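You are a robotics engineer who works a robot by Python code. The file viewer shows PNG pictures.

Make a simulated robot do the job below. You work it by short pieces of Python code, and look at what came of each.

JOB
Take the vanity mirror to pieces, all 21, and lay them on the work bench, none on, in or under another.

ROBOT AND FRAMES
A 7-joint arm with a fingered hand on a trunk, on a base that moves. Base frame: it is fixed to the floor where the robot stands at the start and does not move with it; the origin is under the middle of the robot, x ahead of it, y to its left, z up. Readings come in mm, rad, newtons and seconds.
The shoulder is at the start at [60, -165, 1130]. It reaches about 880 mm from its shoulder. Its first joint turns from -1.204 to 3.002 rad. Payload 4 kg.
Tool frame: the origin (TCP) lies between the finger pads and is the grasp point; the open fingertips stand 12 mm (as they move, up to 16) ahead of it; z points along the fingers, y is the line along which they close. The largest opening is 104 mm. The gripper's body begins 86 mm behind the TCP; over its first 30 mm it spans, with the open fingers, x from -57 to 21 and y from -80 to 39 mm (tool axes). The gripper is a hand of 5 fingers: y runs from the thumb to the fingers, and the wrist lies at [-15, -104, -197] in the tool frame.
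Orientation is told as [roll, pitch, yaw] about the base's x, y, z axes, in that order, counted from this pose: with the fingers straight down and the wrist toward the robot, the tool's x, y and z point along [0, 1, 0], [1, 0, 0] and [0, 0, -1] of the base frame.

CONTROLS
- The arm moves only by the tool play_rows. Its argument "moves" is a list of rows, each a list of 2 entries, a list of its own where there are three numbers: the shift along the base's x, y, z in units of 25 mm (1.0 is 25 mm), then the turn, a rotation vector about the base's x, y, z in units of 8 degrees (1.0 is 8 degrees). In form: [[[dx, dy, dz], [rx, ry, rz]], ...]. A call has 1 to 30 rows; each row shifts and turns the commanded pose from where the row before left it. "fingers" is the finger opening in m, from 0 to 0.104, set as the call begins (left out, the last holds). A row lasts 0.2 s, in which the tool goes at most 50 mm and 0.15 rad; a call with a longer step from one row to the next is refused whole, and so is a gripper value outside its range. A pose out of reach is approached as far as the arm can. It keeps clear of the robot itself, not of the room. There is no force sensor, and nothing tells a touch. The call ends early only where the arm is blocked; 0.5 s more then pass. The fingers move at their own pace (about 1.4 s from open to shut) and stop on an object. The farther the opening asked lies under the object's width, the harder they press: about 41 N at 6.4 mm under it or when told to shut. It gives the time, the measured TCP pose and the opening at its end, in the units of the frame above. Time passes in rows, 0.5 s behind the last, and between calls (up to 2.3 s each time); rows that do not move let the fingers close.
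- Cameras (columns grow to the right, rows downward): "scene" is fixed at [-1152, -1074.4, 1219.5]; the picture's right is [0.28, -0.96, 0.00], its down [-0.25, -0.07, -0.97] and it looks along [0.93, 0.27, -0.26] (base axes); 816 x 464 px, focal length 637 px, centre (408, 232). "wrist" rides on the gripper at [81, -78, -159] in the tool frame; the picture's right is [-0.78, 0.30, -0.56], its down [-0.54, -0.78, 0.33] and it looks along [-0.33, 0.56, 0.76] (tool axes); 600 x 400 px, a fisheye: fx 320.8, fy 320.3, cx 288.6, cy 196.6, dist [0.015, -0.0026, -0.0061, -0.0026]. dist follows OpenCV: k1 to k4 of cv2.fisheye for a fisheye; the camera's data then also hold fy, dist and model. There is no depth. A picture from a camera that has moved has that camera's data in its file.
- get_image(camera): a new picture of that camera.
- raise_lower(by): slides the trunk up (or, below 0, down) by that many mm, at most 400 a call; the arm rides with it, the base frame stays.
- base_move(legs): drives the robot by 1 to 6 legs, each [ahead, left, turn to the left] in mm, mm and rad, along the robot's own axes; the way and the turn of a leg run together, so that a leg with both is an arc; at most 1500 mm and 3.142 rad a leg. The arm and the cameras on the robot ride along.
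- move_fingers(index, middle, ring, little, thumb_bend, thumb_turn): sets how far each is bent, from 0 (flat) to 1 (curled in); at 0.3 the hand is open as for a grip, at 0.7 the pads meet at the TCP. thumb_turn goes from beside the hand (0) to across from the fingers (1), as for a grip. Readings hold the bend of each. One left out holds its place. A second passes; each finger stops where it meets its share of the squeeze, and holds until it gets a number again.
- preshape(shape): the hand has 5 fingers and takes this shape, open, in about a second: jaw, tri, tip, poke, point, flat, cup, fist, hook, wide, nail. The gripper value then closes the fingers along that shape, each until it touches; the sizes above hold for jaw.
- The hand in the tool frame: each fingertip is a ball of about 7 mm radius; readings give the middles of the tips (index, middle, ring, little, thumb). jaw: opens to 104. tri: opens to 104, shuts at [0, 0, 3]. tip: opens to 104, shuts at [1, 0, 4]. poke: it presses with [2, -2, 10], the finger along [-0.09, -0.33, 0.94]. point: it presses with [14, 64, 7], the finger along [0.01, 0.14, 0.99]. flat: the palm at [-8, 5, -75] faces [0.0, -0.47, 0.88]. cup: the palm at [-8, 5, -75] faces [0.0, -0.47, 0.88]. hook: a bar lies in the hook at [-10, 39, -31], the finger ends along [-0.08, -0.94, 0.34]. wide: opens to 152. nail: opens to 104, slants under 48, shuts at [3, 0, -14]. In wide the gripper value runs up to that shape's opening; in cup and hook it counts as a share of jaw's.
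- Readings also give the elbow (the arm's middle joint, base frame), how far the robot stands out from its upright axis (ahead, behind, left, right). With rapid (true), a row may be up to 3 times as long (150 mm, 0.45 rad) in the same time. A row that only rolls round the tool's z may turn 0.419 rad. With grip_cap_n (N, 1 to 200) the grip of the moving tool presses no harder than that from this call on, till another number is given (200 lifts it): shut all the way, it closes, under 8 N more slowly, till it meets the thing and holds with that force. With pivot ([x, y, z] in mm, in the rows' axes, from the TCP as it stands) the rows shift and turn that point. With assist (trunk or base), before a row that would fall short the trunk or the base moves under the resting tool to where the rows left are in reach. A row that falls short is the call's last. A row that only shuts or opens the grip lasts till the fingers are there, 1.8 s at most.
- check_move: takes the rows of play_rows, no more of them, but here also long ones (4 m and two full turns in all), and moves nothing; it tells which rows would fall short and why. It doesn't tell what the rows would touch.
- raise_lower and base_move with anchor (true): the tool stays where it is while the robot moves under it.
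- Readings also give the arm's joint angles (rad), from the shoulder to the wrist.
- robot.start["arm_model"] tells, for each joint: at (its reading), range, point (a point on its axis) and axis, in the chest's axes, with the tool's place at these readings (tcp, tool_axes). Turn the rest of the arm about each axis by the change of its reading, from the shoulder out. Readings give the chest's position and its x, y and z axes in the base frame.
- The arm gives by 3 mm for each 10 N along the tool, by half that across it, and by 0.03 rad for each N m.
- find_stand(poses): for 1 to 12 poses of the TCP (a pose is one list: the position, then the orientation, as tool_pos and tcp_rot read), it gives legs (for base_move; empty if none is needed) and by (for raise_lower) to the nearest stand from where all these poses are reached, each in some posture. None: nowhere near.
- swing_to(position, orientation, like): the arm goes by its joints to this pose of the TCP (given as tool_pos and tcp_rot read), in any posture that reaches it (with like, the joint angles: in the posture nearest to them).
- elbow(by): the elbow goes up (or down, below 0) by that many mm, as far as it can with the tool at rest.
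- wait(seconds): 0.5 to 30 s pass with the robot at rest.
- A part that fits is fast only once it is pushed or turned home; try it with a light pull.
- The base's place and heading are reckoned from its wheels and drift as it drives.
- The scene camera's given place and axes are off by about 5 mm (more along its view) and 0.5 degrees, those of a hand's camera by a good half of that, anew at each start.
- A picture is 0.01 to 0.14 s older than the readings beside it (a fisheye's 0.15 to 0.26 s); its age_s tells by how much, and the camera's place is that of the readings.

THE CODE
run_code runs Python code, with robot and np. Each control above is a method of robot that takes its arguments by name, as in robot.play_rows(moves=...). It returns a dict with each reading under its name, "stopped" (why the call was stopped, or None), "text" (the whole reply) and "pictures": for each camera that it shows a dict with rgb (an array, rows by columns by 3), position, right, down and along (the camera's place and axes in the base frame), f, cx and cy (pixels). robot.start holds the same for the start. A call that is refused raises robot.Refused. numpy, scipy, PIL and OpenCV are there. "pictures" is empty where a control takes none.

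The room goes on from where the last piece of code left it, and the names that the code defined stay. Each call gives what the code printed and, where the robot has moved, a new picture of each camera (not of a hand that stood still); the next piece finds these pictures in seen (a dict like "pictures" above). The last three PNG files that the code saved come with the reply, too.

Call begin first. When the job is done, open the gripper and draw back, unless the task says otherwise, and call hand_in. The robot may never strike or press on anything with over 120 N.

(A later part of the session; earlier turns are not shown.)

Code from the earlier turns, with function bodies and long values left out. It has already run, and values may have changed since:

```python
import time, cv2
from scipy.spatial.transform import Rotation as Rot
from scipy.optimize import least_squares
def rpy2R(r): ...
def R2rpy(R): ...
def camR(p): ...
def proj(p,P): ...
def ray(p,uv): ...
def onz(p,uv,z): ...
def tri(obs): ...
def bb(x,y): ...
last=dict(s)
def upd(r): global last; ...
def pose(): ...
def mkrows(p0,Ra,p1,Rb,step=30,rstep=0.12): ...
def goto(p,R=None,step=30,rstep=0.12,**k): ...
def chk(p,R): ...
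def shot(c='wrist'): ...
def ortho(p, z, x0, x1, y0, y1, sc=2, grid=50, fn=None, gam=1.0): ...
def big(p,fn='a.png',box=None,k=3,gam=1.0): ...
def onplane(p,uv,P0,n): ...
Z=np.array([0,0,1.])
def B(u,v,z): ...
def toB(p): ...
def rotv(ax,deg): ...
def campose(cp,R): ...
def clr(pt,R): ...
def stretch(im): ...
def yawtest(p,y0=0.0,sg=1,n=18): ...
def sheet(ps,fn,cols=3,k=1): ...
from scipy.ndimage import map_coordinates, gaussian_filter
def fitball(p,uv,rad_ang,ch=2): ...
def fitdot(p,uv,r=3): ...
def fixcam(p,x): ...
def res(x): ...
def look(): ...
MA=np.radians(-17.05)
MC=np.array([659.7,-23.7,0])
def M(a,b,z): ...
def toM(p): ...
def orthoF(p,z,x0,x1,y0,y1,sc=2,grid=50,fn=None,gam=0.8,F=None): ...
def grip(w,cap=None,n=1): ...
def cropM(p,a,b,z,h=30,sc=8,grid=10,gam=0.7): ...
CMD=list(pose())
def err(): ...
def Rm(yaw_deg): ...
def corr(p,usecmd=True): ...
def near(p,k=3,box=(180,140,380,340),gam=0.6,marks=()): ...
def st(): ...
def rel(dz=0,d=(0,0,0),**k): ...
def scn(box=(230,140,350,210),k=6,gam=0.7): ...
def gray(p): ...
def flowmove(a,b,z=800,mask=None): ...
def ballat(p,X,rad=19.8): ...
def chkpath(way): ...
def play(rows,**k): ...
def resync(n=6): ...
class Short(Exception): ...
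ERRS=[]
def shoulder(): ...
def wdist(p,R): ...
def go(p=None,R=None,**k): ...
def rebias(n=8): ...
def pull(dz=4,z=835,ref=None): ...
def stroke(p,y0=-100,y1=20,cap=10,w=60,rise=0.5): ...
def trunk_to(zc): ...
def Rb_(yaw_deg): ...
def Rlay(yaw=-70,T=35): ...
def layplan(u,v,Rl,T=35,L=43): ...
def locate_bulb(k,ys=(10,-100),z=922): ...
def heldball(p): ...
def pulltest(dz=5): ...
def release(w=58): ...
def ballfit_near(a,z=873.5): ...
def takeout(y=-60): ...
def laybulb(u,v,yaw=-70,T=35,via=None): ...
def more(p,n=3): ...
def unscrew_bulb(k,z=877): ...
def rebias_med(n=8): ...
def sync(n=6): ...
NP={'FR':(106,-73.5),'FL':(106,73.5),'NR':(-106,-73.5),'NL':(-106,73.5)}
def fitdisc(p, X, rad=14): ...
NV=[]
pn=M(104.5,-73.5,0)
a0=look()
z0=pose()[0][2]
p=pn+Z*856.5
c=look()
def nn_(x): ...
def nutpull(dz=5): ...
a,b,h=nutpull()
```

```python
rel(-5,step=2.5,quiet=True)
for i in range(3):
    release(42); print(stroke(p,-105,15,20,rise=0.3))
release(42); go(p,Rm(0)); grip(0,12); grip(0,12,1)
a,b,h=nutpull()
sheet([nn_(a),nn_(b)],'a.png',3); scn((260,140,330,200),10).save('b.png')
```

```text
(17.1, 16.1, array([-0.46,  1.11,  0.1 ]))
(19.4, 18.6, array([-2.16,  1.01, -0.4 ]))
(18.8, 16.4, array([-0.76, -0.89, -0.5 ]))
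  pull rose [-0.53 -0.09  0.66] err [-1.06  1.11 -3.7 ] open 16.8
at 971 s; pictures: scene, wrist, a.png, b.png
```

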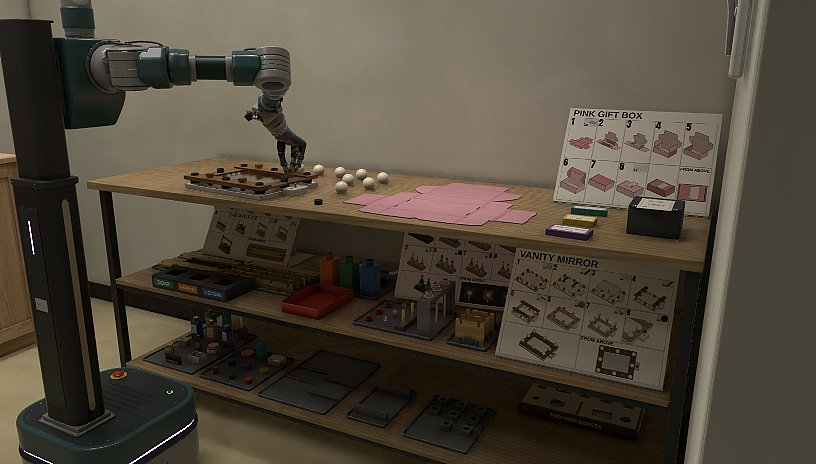

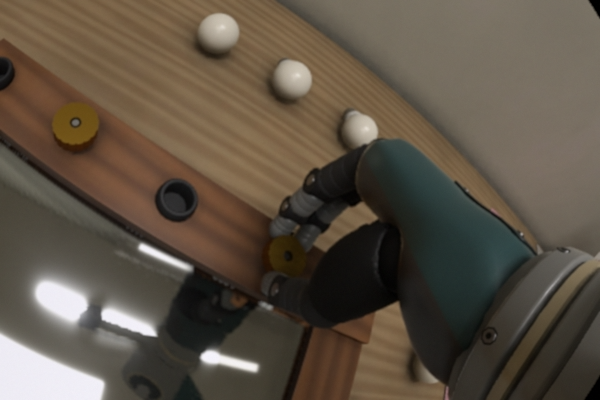

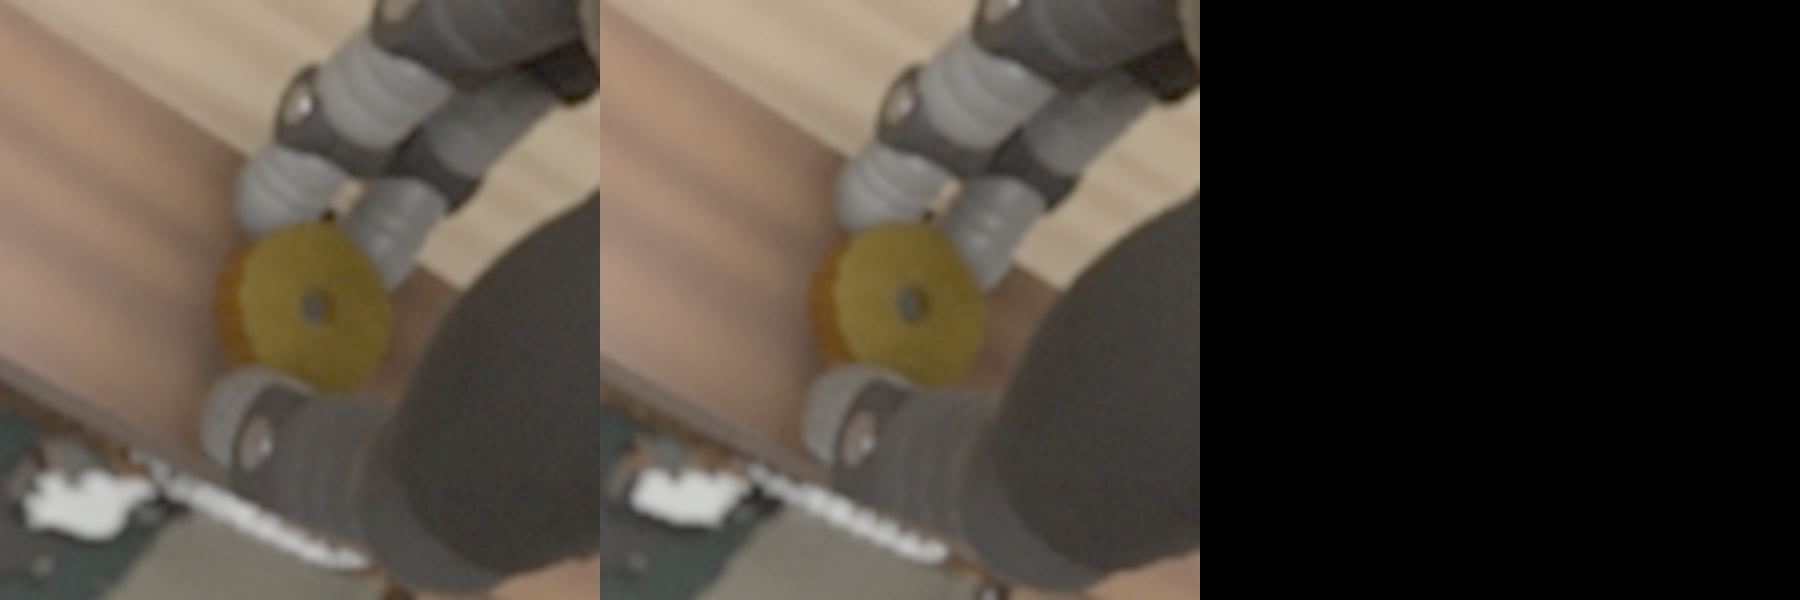

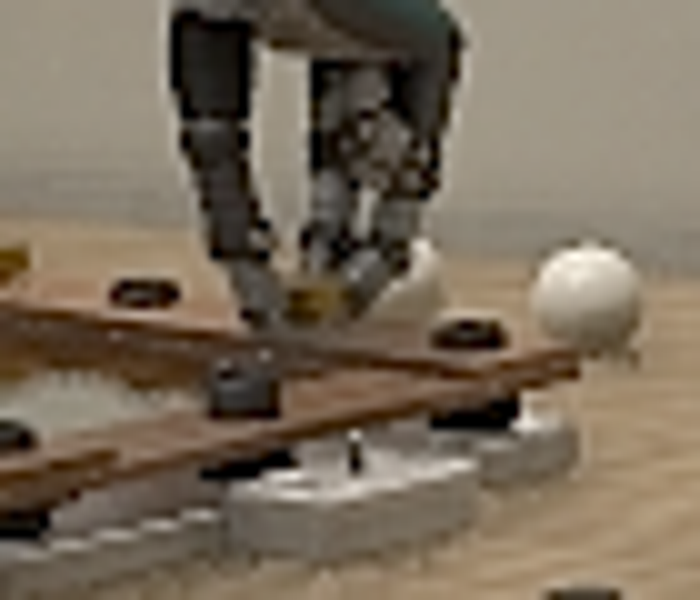

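```python
def nutcentre(p,zguess,ab):
    # fit circle r=14 to the yellow top face in an ortho crop; returns apparent centre
    im=np.asarray(orthoF(p,zguess,ab[0]-22,ab[0]+22,ab[1]-22,ab[1]+22,4,0,gam=1.0)).astype(float)
    g=(im[...,1]-im[...,2])/(im[...,0]+8); g=gaussian_filter(g,1.5)
    k=np.zeros((141,141),np.float32); yy,xx=np.mgrid[-70:71,-70:71]; rr=np.hypot(xx,yy)/4
    k[(rr<13.5)&(rr>10)]=1; k[(rr>14.5)&(rr<17)]=-0.9; k[rr<2.8]=-3
    r=cv2.matchTemplate(g.astype('float32'),k,cv2.TM_CCORR); j,i=np.unravel_index(r.argmax(),r.shape)
    return np.array([ab[0]+22-(j+70)/4,ab[1]+22-(i+70)/4])
def nutheight(v,ab,zg):
    c=nutcentre(v,zg,ab); X=M(c[0],c[1],zg); d=X-v['position']; ax=M(ab[0],ab[1],0)
    t=((ax-v['position'])[:2]@d[:2])/(d[:2]@d[:2]); Y=v['position']+d*t
    return round(Y[2],1),np.round(toM(Y)[:2]-ab,1)
ab=np.array([104.5,-73.5])
print([nutheight(v,ab,856) for v in NV])
rel(-5,step=2.5,quiet=True); ims=[]
for rnd in range(2):
    for i in range(3):
        release(42); p[2]+=0.5; stroke(p,-105,15,16,rise=0.6)
    release(42); go(p,Rm(0)); v=look(); print(p[2],nutheight(v,ab,860)); grip(0,12); grip(0,12,1)
    a,b,h=nutpull(4); ims+=[nn_(v),nn_(b)]
    if h>2.3: break
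    rel(-4,step=2.5,quiet=True)
sheet(ims,'a.png',4,0.75)
```

```text
[(np.float64(856.4), array([0.1, 0.1])), (np.float64(856.0), array([0., 0.])), (np.float64(856.4), array([ 0.2, -0.4]))]
off by [-0.16  0.91 -4.1 ] [ 0.2  -0.12 -0.94]
858.0 (np.float64(858.8), array([0.1, 0.1]))
  pull rose [-1.72 -0.35  1.33] err [ 0.24 -0.99 -5.5 ] open 21.0
off by [ 0.54  2.31 -5.3 ] [ 0.31  0.2  -1.06]
859.5 (np.float64(859.0), array([-2. , -1.8]))
  pull rose [-0.43 -0.73  2.81] err [ 1.04 -0.29 -5.6 ] open 0.4
at 1061 s; pictures: scene, wrist, a.png
```

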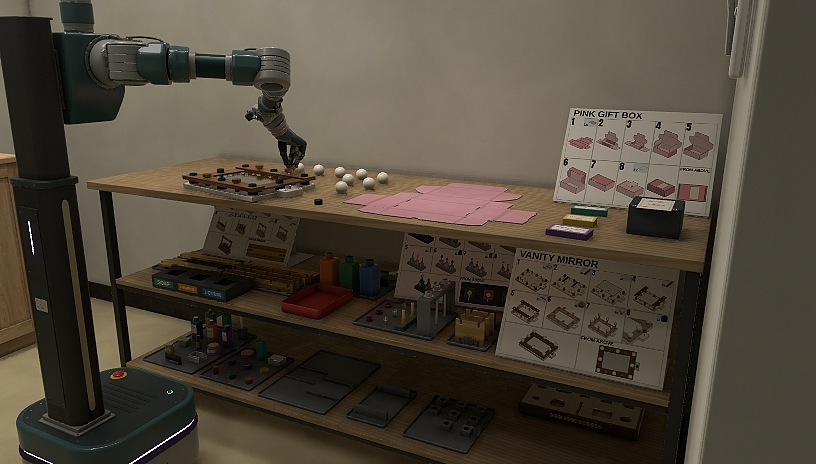

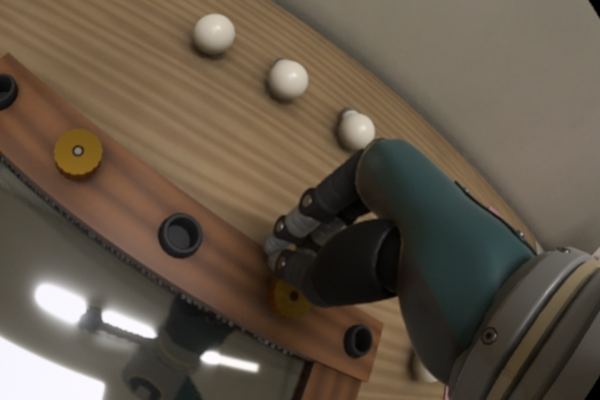

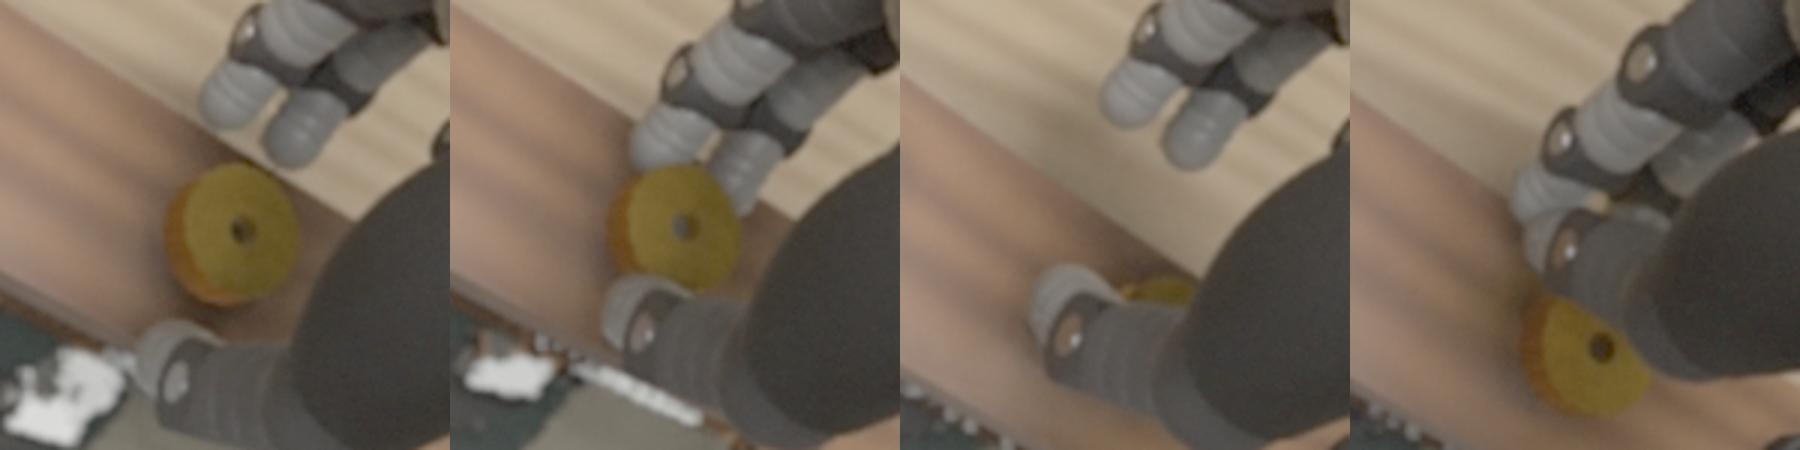

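```python
rel(40,step=8,tol=15,quiet=True); grip(50); print(err()[0]); sync(6)
go(M(-20,-60,990),Rm(-20)); v=look()
go(M(-40,-170,960),Rm(-30)); v2=look()
orthoF(v,844,-190,160,-240,210,2.5,20,'a.png'); orthoF(v2,800,440,820,-280,200,2.5,20,'b.png',F=B)
```

```text
[-1.96 -0.89 -5.8 ]
rebias [-0.29 -0.36 -6.13  0.21  0.01 -1.15]
at 1072 s; pictures: scene, wrist, a.png, b.png
```

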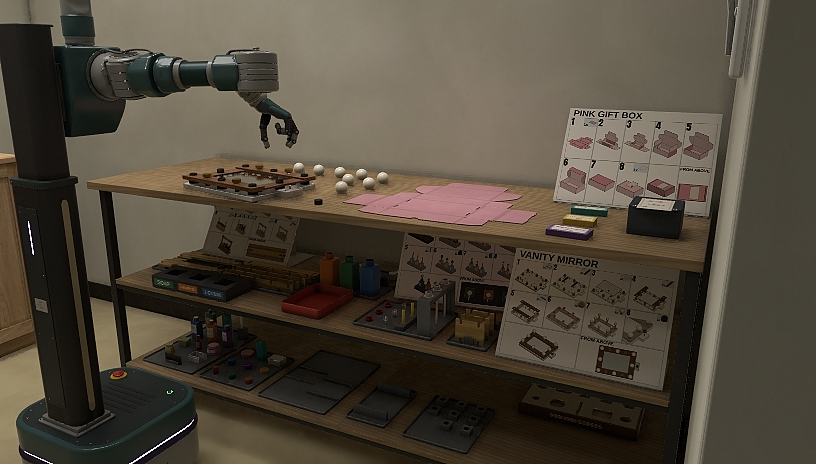

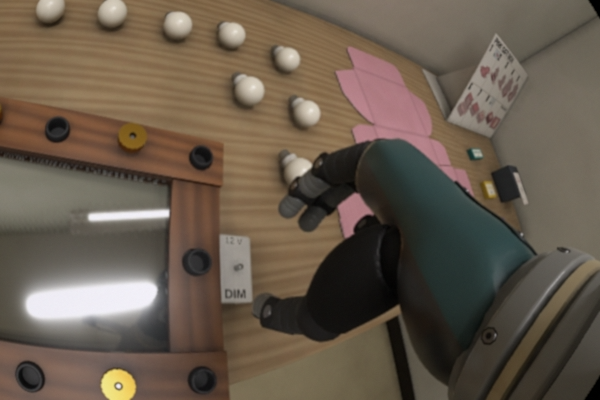

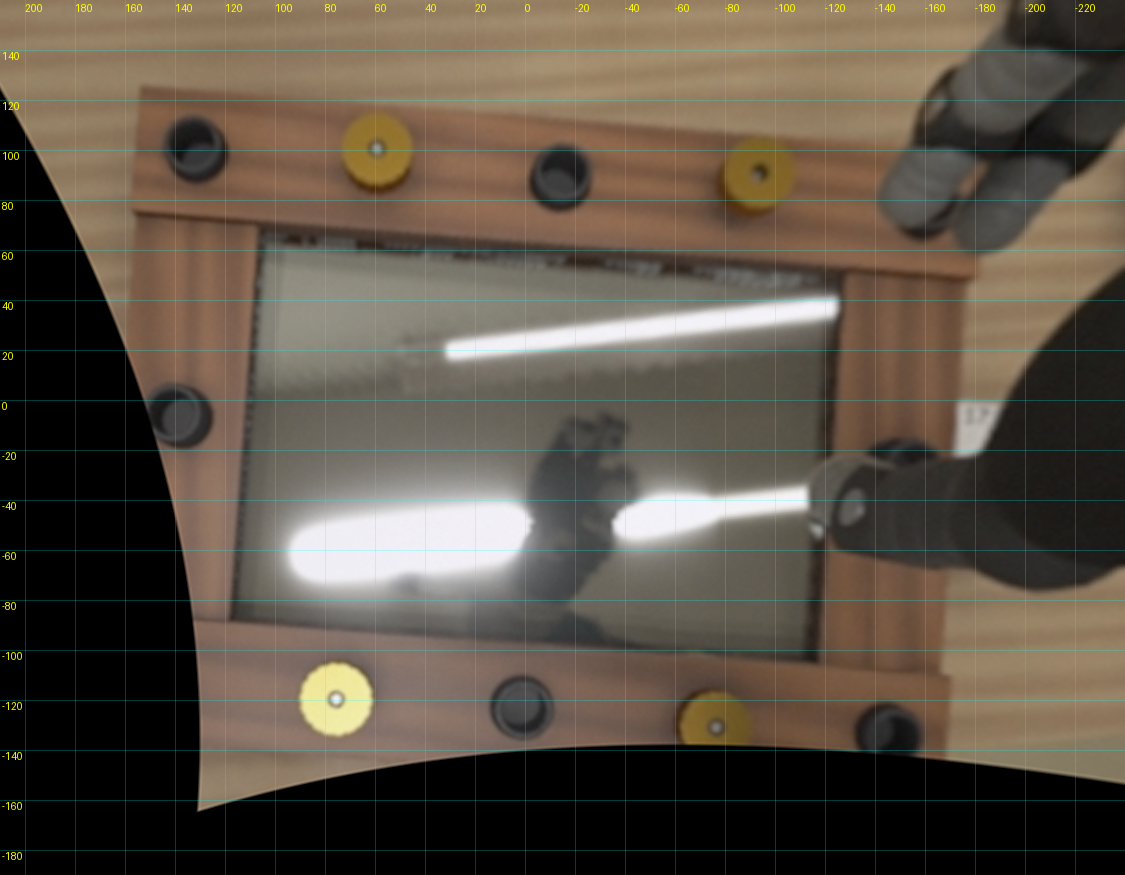

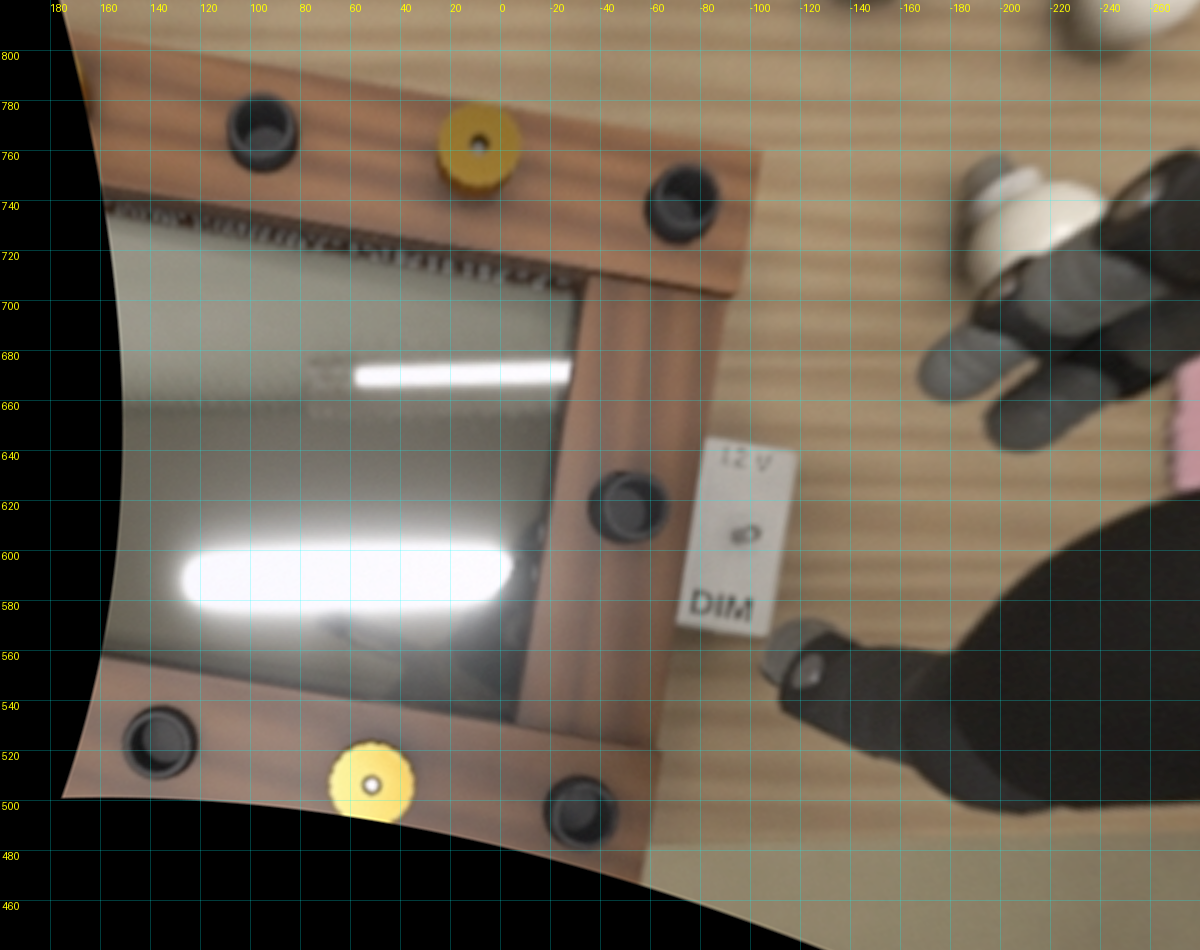

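```python
def refit(pairs):
    global MA,MC
    A=np.array([a for a,b in pairs],float); Bw=np.array([b[:2] for a,b in pairs])
    f=lambda x:(A@np.array([[np.cos(x[2]),np.sin(x[2])],[-np.sin(x[2]),np.cos(x[2])]])+x[:2]-Bw).ravel()
    o=least_squares(f,[MC[0],MC[1],MA]); MC=np.array([o.x[0],o.x[1],0]); MA=o.x[2]; print('frame',MC,np.degrees(MA),o.fun)
prs=[]
for k,g in [('FL',(100,59)),('NL',(-120,76)),('NR',(-131,-76))]:
    X=onz(v,fitdot(v,proj(v,M(g[0],g[1],844))[0],3),856); prs.append((NP[k],X))
X=onz(v2,fitdot(v2,proj(v2,B(506,52,800))[0],3),856); prs.append((NP['NR'],X))
refit(prs)
def autosync(n,gain=0.8):
    m=np.mean(ERRS[-n:],0)*gain; CMD[0]=CMD[0]+m[:3]; CMD[1]=Rot.from_rotvec(np.radians(m[3:])).as_matrix()@CMD[1]; return m
def nutsee(vs,ab,zg):
    obs=[]
    for w in vs:
        c=nutcentre(w,zg,ab); obs.append((w,proj(w,M(c[0],c[1],zg))[0]))
    X,e=tri(obs); return toM(X),np.abs(e).max()
grip(44)
go(M(106,-73.5,900),Rm(15)); go(M(106,-73.5,872)); w1=look(); go(None,Rm(-105)); w2=look()
print(nutsee([w1,w2],np.array([106,-73.5]),859),np.array(ERRS[-3:]))
sheet([cropM(w,106,-73.5,859,30,9,5) for w in (w1,w2)],'a.png',3)
```

```text
frame [642.06 -24.72   0.  ] -21.280654472218405 [ 0.54  0.4   0.65  0.39  0.49 -0.25 -1.68 -0.54]
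off by [ 3.34  2.18 -2.9 ] [0.13 0.1  0.04]
(array([105.41, -72.46, 861.4 ]), np.float64(0.1)) [[ 1.94  1.18 -2.3  -0.09  0.24  0.09]
 [ 3.34  2.18 -2.9   0.13  0.1   0.04]
 [ 1.64  0.38  0.5   0.3  -0.08 -0.17]]
at 1080 s; pictures: scene, wrist, a.png
```

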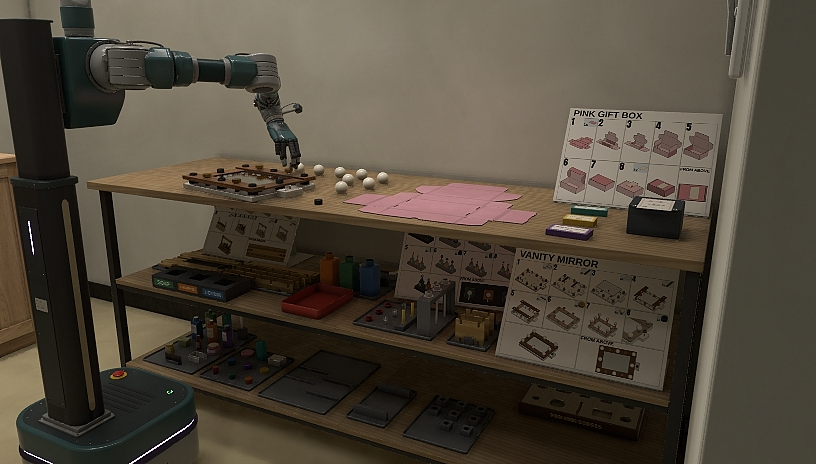

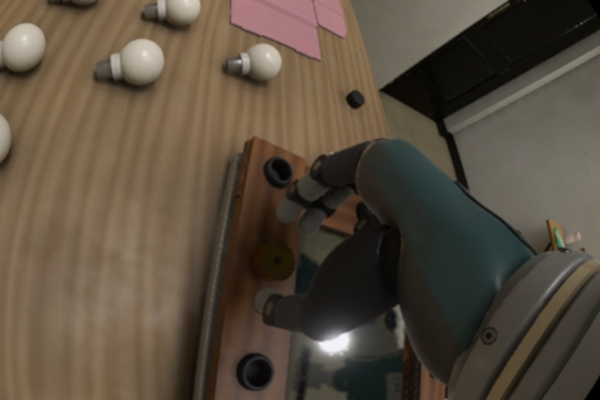

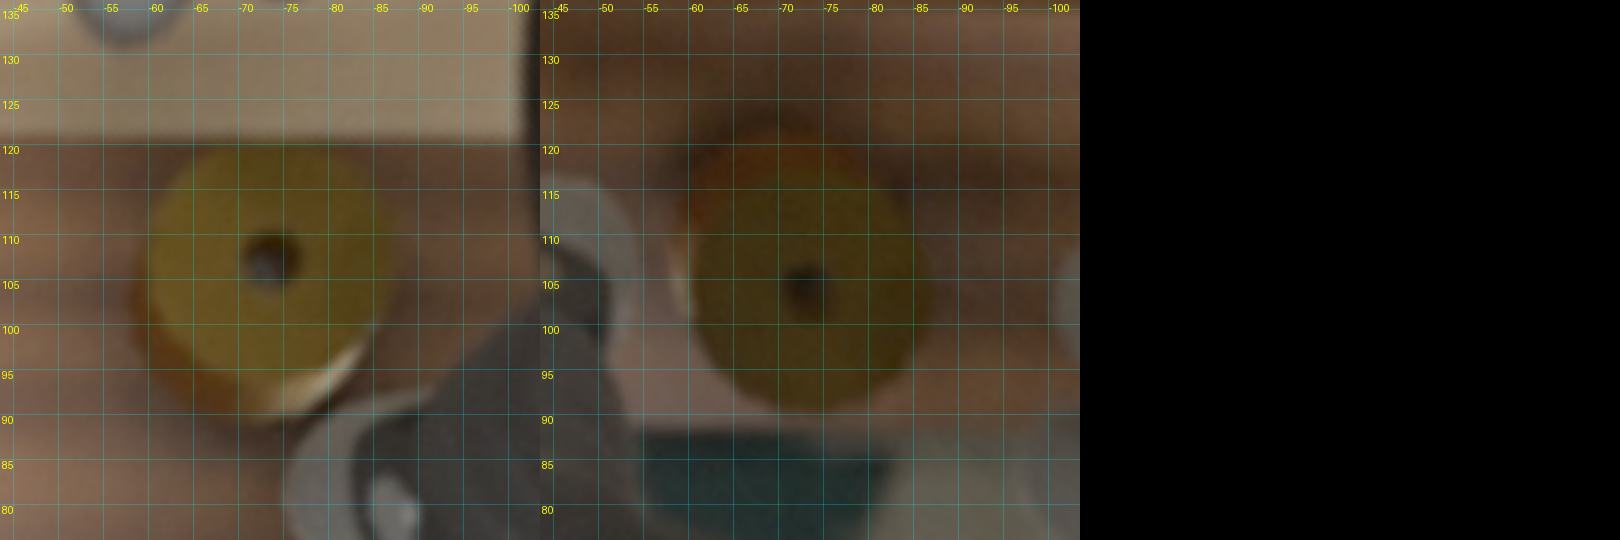

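```python
def nutcycle(S,y0=-105,y1=15,cap=15,test=True):
    """S: dict ab, top. Hand starts open, lifted, at yaw y1. Returns True if the nut is free and held."""
    ab=S['ab']; zl=max(S['top']+10,868)
    go(M(*ab,zl+3),Rm(y1),quiet=True,tol=14); w1=look()
    go(M(*ab,zl),Rm(y0),rstep=0.14,quiet=True,tol=14); w2=look()
    X,e=nutsee([w1,w2],ab,S['top'])
    if np.linalg.norm(X[:2]-ab)>6 or abs(X[2]-S['top'])>6: raise Short('nut not where expected %s'%X)
    S['ab']=ab=ab+0.7*(X[:2]-ab); S['top']+=0.6*(X[2]-S['top'])+0.15; S['w']=(w1,w2)
    zg=max(S['top']-1.0,857.3)
    go(M(*ab,zg+5),quiet=True,tol=14); m=autosync(3)
    go(M(*ab,zg),step=3,quiet=True); e0=err()[0]
    grip(0,cap); grip(0,cap,1); o1=last['opening']
    if not 14<o1<26: grip(44); rel(12,quiet=True); raise Short('bad grip %s'%o1)
    go(M(*ab,zg+0.5),Rm(y1),rstep=0.1,quiet=True); e1=err()[0]
    h=0
    if test:
        a,b,mv,ee=pull(4.5,842); h=mv[2]; S['pics']=(a,b)
        if h>2.3 and last['opening']>14:
            a,b,mv,ee=pull(4,842); h2=mv[2]; S['pics']=(a,b)
            if h2>2.3 and last['opening']>14: print(X,'FREE',h,h2,last['opening']); return True
            rel(-4,step=2.5,quiet=True,tol=14)
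        rel(-3.5,step=2.5,quiet=True,tol=14)
    print(np.round(X,1),'sync',np.round(m[:3],1),'e0',np.round(e0,1),'open',o1,last['opening'],'rose %.1f'%h)
    release(44); rel(12,step=6,quiet=True,tol=14)
    return False
S=dict(ab=np.array([105.4,-72.5]),top=860.5)
for i in range(5):
    free=nutcycle(S)
    if free: break
sheet([nn_(x) for x in S['w']+S['pics']],'a.png',4,0.75)
```

```text
[105.3 -72.7 859.4] sync [1.  1.2 0.6] e0 [-1.4 -0.2 -0.8] open 19.5 18.6 rose 0.8
[105.3 -72.1 860.6] sync [-0.3 -0.2 -0.7] e0 [ 1.2  0.9 -0.8] open 18.2 18.5 rose 2.4
[105.6 -71.8 860.3] sync [-0.3  0.4 -0.7] e0 [ 1.6 -0.6  0.3] open 19.8 19.1 rose 0.9
[105.79 -72.75 861.17] FREE 2.618897988967091 5.092977692811268 16.7
at 1160 s; pictures: scene, wrist, a.png
```

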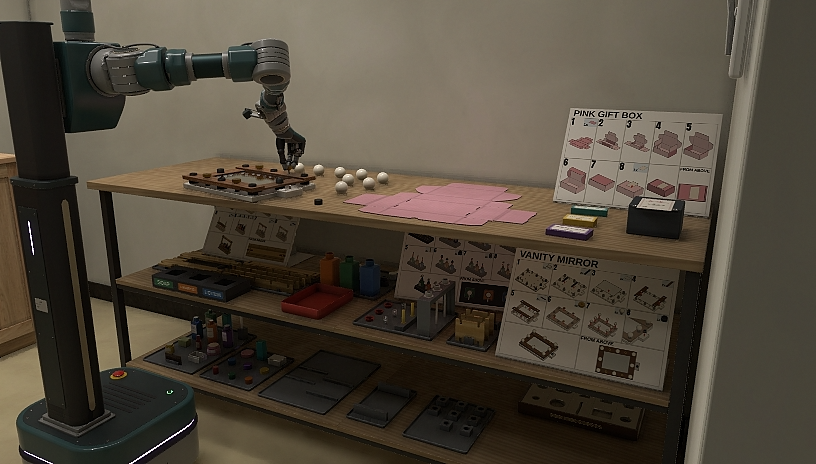

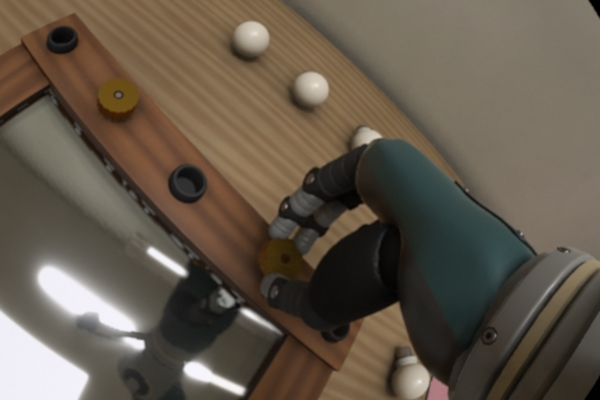

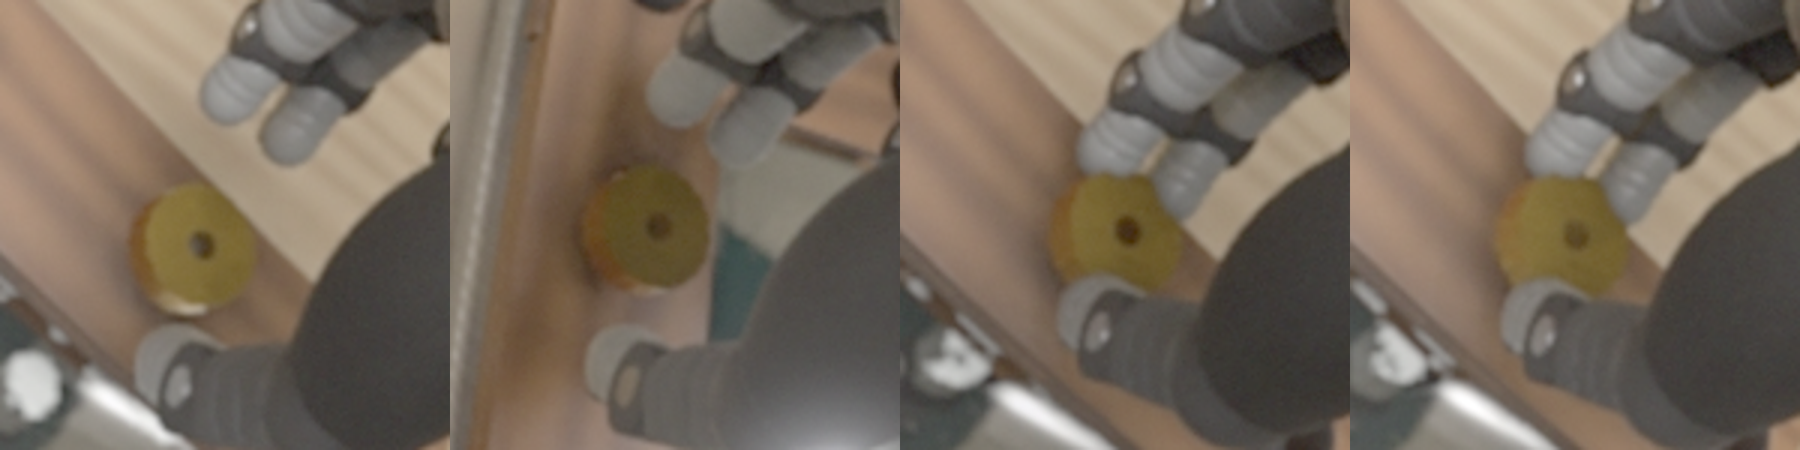

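```python
def setdown(P_,zc,zmin,w=44,zb=800):
    """lower at xy P_ until the hand stops; zc expected contact height"""
    P_=np.array([P_[0],P_[1],0]); go(P_+Z*(zc+40),step=20); go(P_+Z*(zc+22),step=10,quiet=True); go(P_+Z*(zc+12),step=5,quiet=True); go(P_+Z*(zc+6),step=3,quiet=True); autosync(4)
    z=zc+2
    while True:
        go(P_+Z*z,step=2,quiet=True,check=False); e=err()[0][2]
        if e>2.0 and z<zc+1 or z<=zmin: break
        z-=1.5
    print('  set at cmd',z,'measured',pose()[0][2]); rel(min(max(e-0.5,0),2.5),quiet=True,check=False)
    a=look(); grip(w); grip(w,n=1); rel(14,step=4,quiet=True); b=look(); rel(60,quiet=True)
    return a,b
rel(10,step=3,quiet=True); c=look(); rel(35,step=10,quiet=True); st()
go(B(620,-205,900),Rb_(0))
a,b=setdown(B(620,-205,0),815,809)
sheet([nn_(x) for x in (c,a,b)],'a.png',3)
```

```text
tcp [104.12 -71.58 912.7 ] err [-1.13  1.45 -1.36] open 16.8 tips [8.1, 15.6, 4.1] [-8.6, 13.4, 4.2] [-0.9, -20.3, 3.2]
  set at cmd 809.5 measured 812.2
at 1178 s; pictures: scene, wrist, a.png
```

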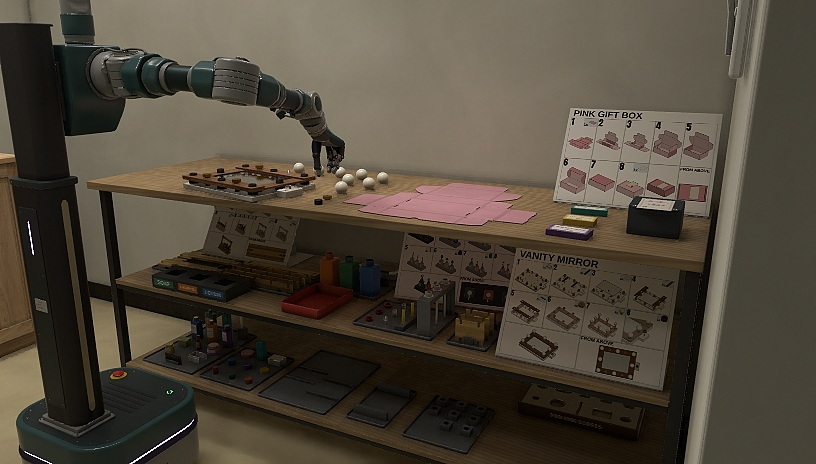

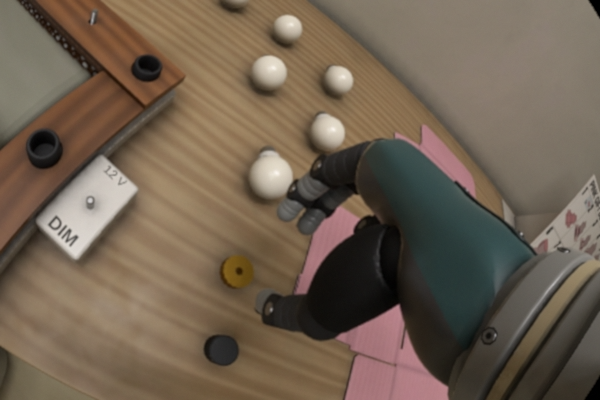

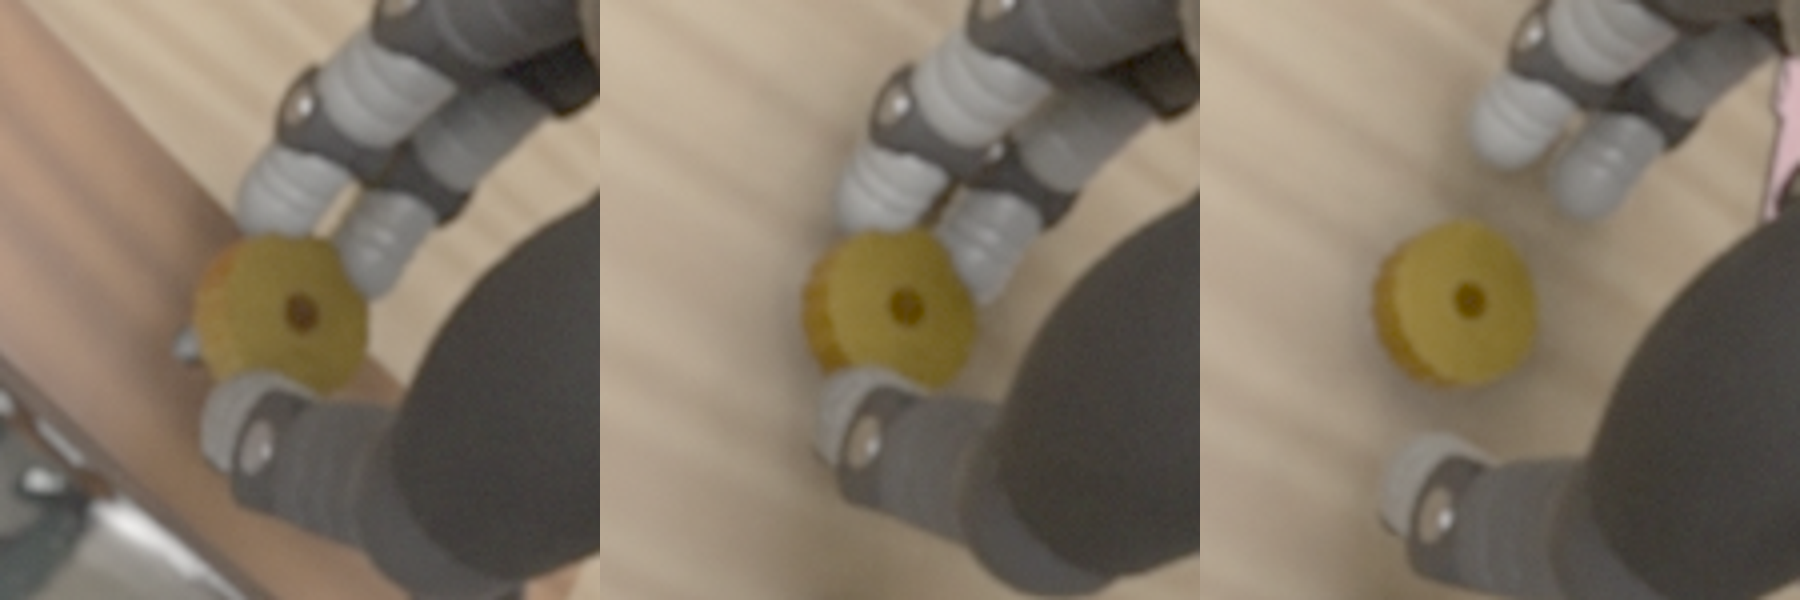

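```python
def startnut(k,y1=15):
    ab=np.array(NP[k],float); grip(44)
    go(M(*ab,905),Rm(y1)); sync(4)
    return dict(ab=ab,top=856.2,n=0)
def runnut(S,nmax,first_test=12,**k):
    for i in range(nmax):
        S['n']+=1; print(S['n'],end=' ')
        if nutcycle(S,test=S['n']>=first_test,**k): return True
    return False
go(M(60,-60,910),Rm(0))
S=startnut('FL'); t0=time.time()
free=runnut(S,8); print(time.time()-t0)
sheet([nn_(x) for x in S['w']],'a.png',4,0.75)
```

```text
rebias [-0.73 -0.47 -0.43  0.    0.03 -0.05]
1 [104.9  73.4 857.5] sync [ 0.3  1.1 -0.8] e0 [1.6 0.1 0.2] open 19.9 19.0 rose 0.0
2 [105.1  73.6 857.1] sync [ 0.2 -0.2 -0.2] e0 [-0.8 -1.6  1.2] open 20.3 18.4 rose 0.0
3 [105.4  73.  857.2] sync [-0.1 -0.2 -0.4] e0 [-0.1  1.3  0.5] open 19.7 18.9 rose 0.0
4 [104.6  73.4 858. ] sync [ 0.2 -0.5  0.1] e0 [-0.8 -0.7 -1.7] open 19.5 19.6 rose 0.0
5 [104.7  73.3 858.6] sync [-0.1  0.4 -0.6] e0 [ 0.4 -0.1  0.7] open 18.3 18.3 rose 0.0
6 [105.3  73.6 858.5] sync [ 0.3 -0.2 -0.6] e0 [-2.1 -0.6  1. ] open 17.9 17.4 rose 0.0
7 [105.3  73.4 859.1] sync [-0.1 -0.4 -1.1] e0 [0.5 1.4 1.5] open 19.2 19.1 rose 0.0
8 [105.5  72.9 859.5] sync [0.4 0.3 0.2] e0 [-0.2  1.6 -0.6] open 19.0 18.9 rose 0.0
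203.41133952140808
at 1314 s; pictures: scene, wrist, a.png
```

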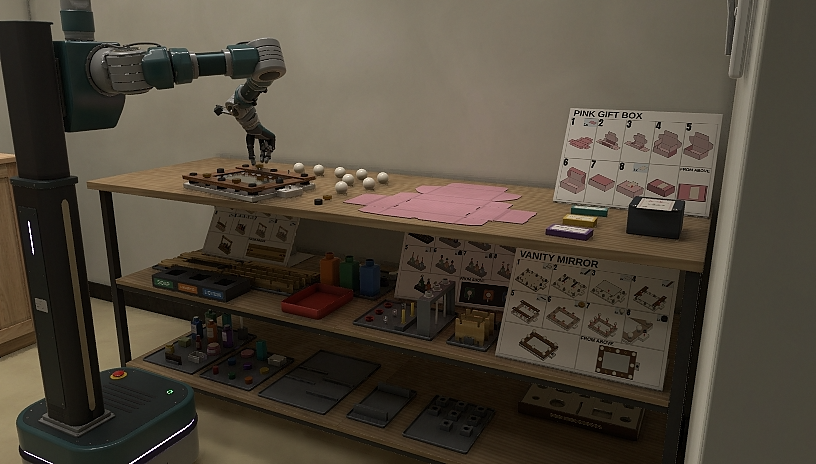

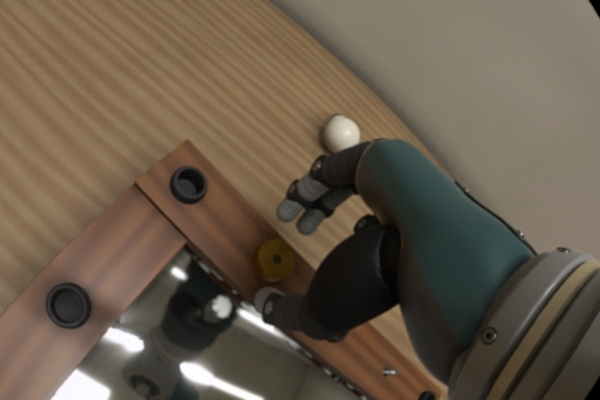

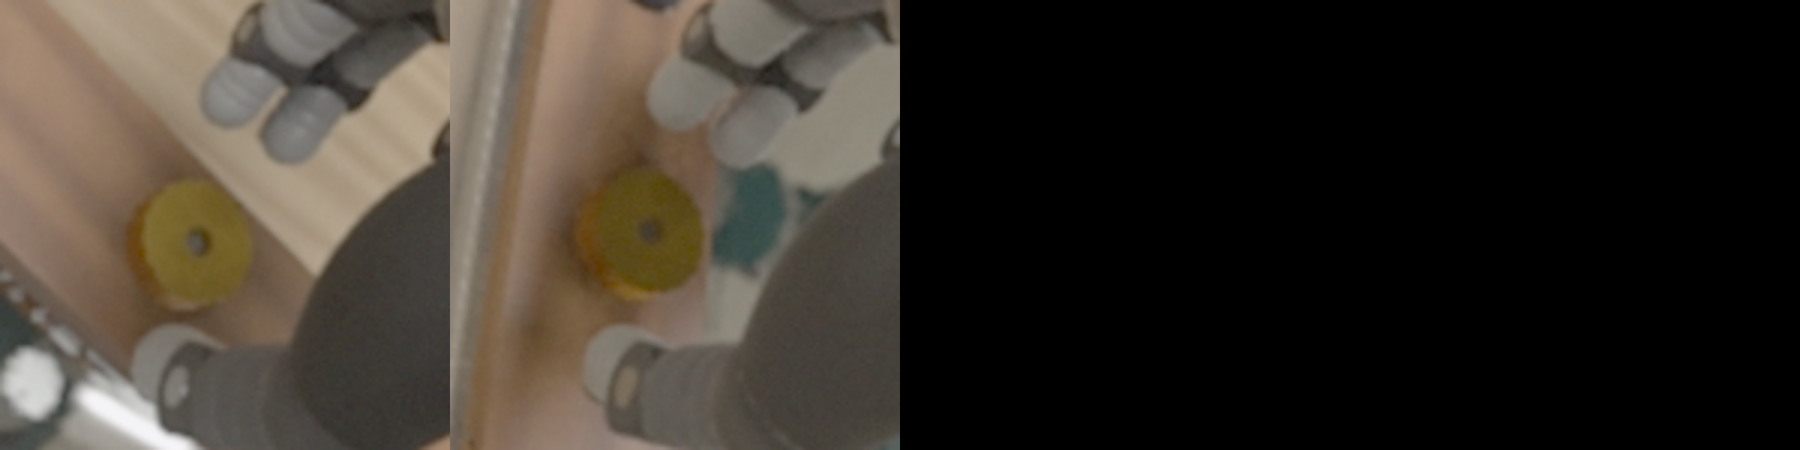

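```python
free=runnut(S,9,first_test=13); print(free)
sheet([nn_(x) for x in S['w']+S.get('pics',())],'a.png',4,0.75)
```

```text
9 [105.4  72.5 859.7] sync [-0.4  0.6 -0.3] e0 [ 0.3 -0.  -1.2] open 19.0 17.8 rose 0.0
10 [105.3  73.6 861.2] sync [-0.   0.2 -0.9] e0 [ 0.5  0.1 -0.3] open 19.0 17.3 rose 0.0
11 [105.7  73.5 860.8] sync [-0.3 -0.2 -0.9] e0 [ 0.2 -1.3 -0.4] open 18.5 17.5 rose 0.0
12 [105.6  73.4 860.5] sync [ 0.2 -0.5  0.1] e0 [ 0.5  0.8 -3.1] open 17.0 14.9 rose 0.0
13 [105.6  73.3 861.9] sync [ 0.4  0.7 -1.3] e0 [ 1.9 -1.5  0.6] open 21.0 18.9 rose 2.3
14 [106.3  73.5 860.5] sync [-0.1  0.  -0.9] e0 [-1.2 -0.7 -0.3] open 18.2 17.9 rose 2.4
15 [105.3  73.9 860.8] sync [-0.9 -0.7  0.1] e0 [ 2.2 -0.5  0.3] open 20.5 10.8 rose -0.6
16 [106.5  71.5 860.9] sync [ 0.6  0.3 -0.3] e0 [-0.9 -0.7 -0.4] open 19.0 16.5 rose 2.0
17 [106.5  73.8 861.8] sync [-0.4 -0.3 -1.6] e0 [-0.3 -0.5  0.6] open 19.2 19.4 rose 1.7
False
at 1473 s; pictures: scene, wrist, a.png
```

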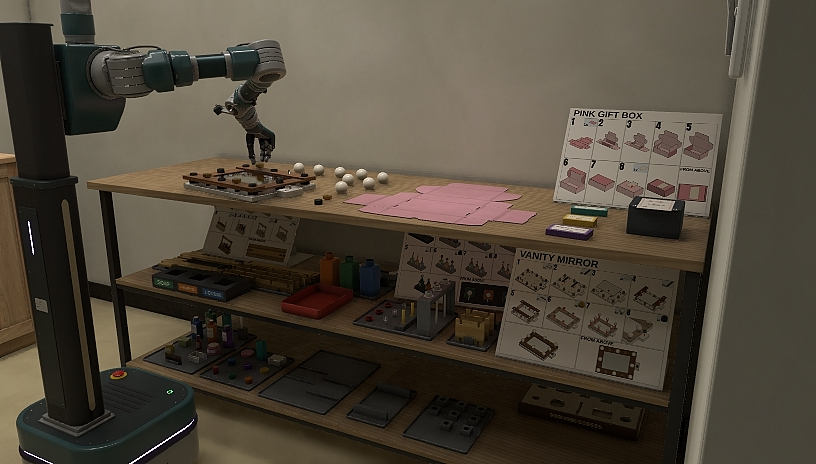

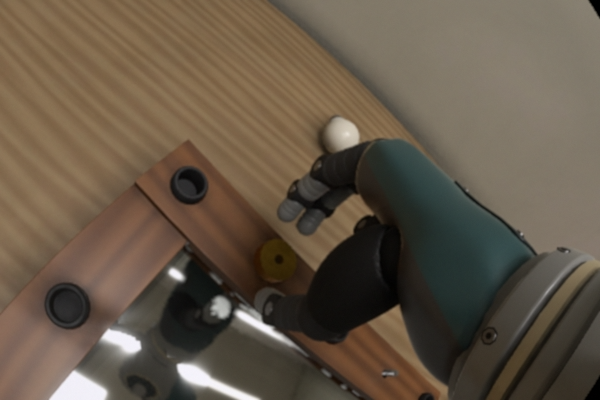

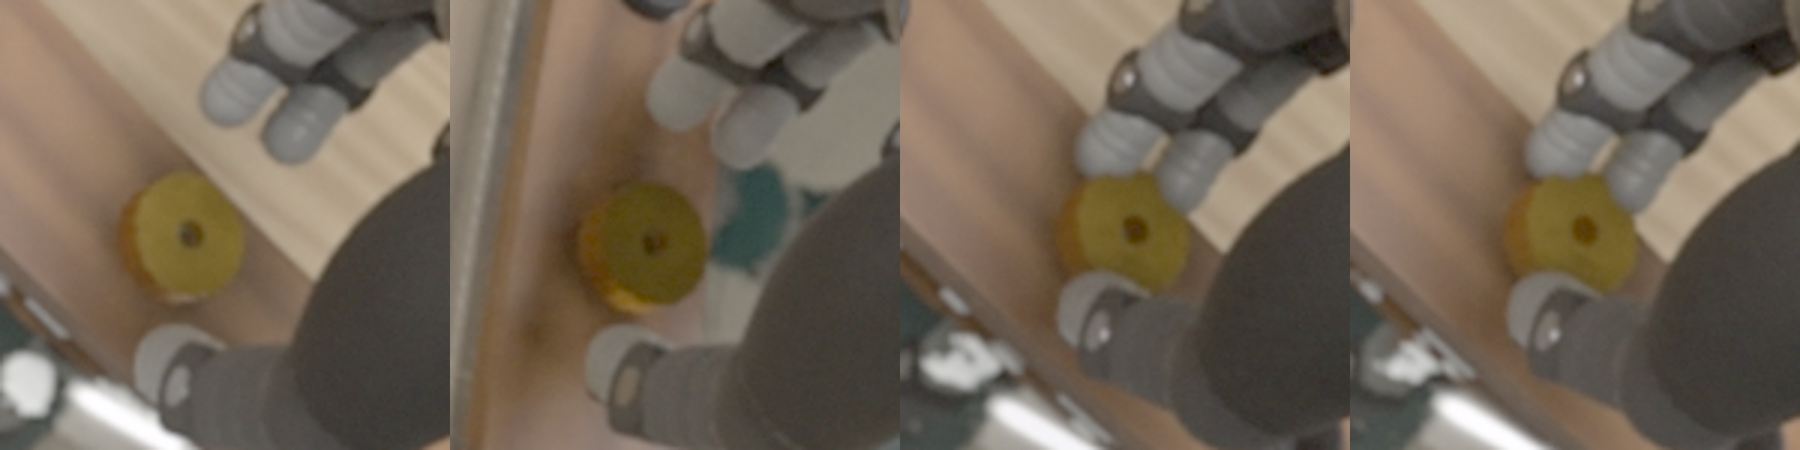

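```python
ab=S['ab']; print(ab)
go(M(*ab,872),Rm(0),quiet=True); sync(4); go(M(*ab,858),step=3); grip(0,15); grip(0,15,1); a0=look(); st(); ims=[nn_(a0)]
RM=np.zeros((400,600),np.uint8); RM[:230,:290]=255
for i in range(5):
    rel(2.5,step=1.3,quiet=True,tol=14); b=look(); e=err()[0]; print(CMD[0][2],pose()[0][2],e,flowmove(a0,b,830,RM)[0],last['opening']); ims.append(nn_(b))
    if e[2]<-5: break
sheet(ims,'a.png',3,0.7)
```

```text
[106.41  73.31]
rebias [-0.87  0.58  0.33 -0.2  -0.17  0.02]
tcp [108.75  72.21 858.4 ] err [ 1.78 -1.87  0.4 ] open 17.7 tips [8.3, 12.3, 4.4] [-9.4, 12.5, 3.9] [-1.1, -20.9, 3.1]
860.5 859.7 [ 1.18 -0.77 -0.8 ] [-0.76 -0.94  1.06] 17.7
863.0 862.6 [ 1.18 -1.37 -0.4 ] [ 0.1  -1.88  1.65] 16.7
865.5 866.0 [1.18 1.33 0.5 ] [ 0.3   1.45 10.52] 16.5
868.0 867.5 [ 1.98  0.23 -0.5 ] [0.84 0.24 9.38] 16.5
870.5 869.2 [-0.32 -0.37 -1.3 ] [ 0.06 -5.04 -1.98] 16.5
at 1487 s; pictures: scene, wrist, a.png
```

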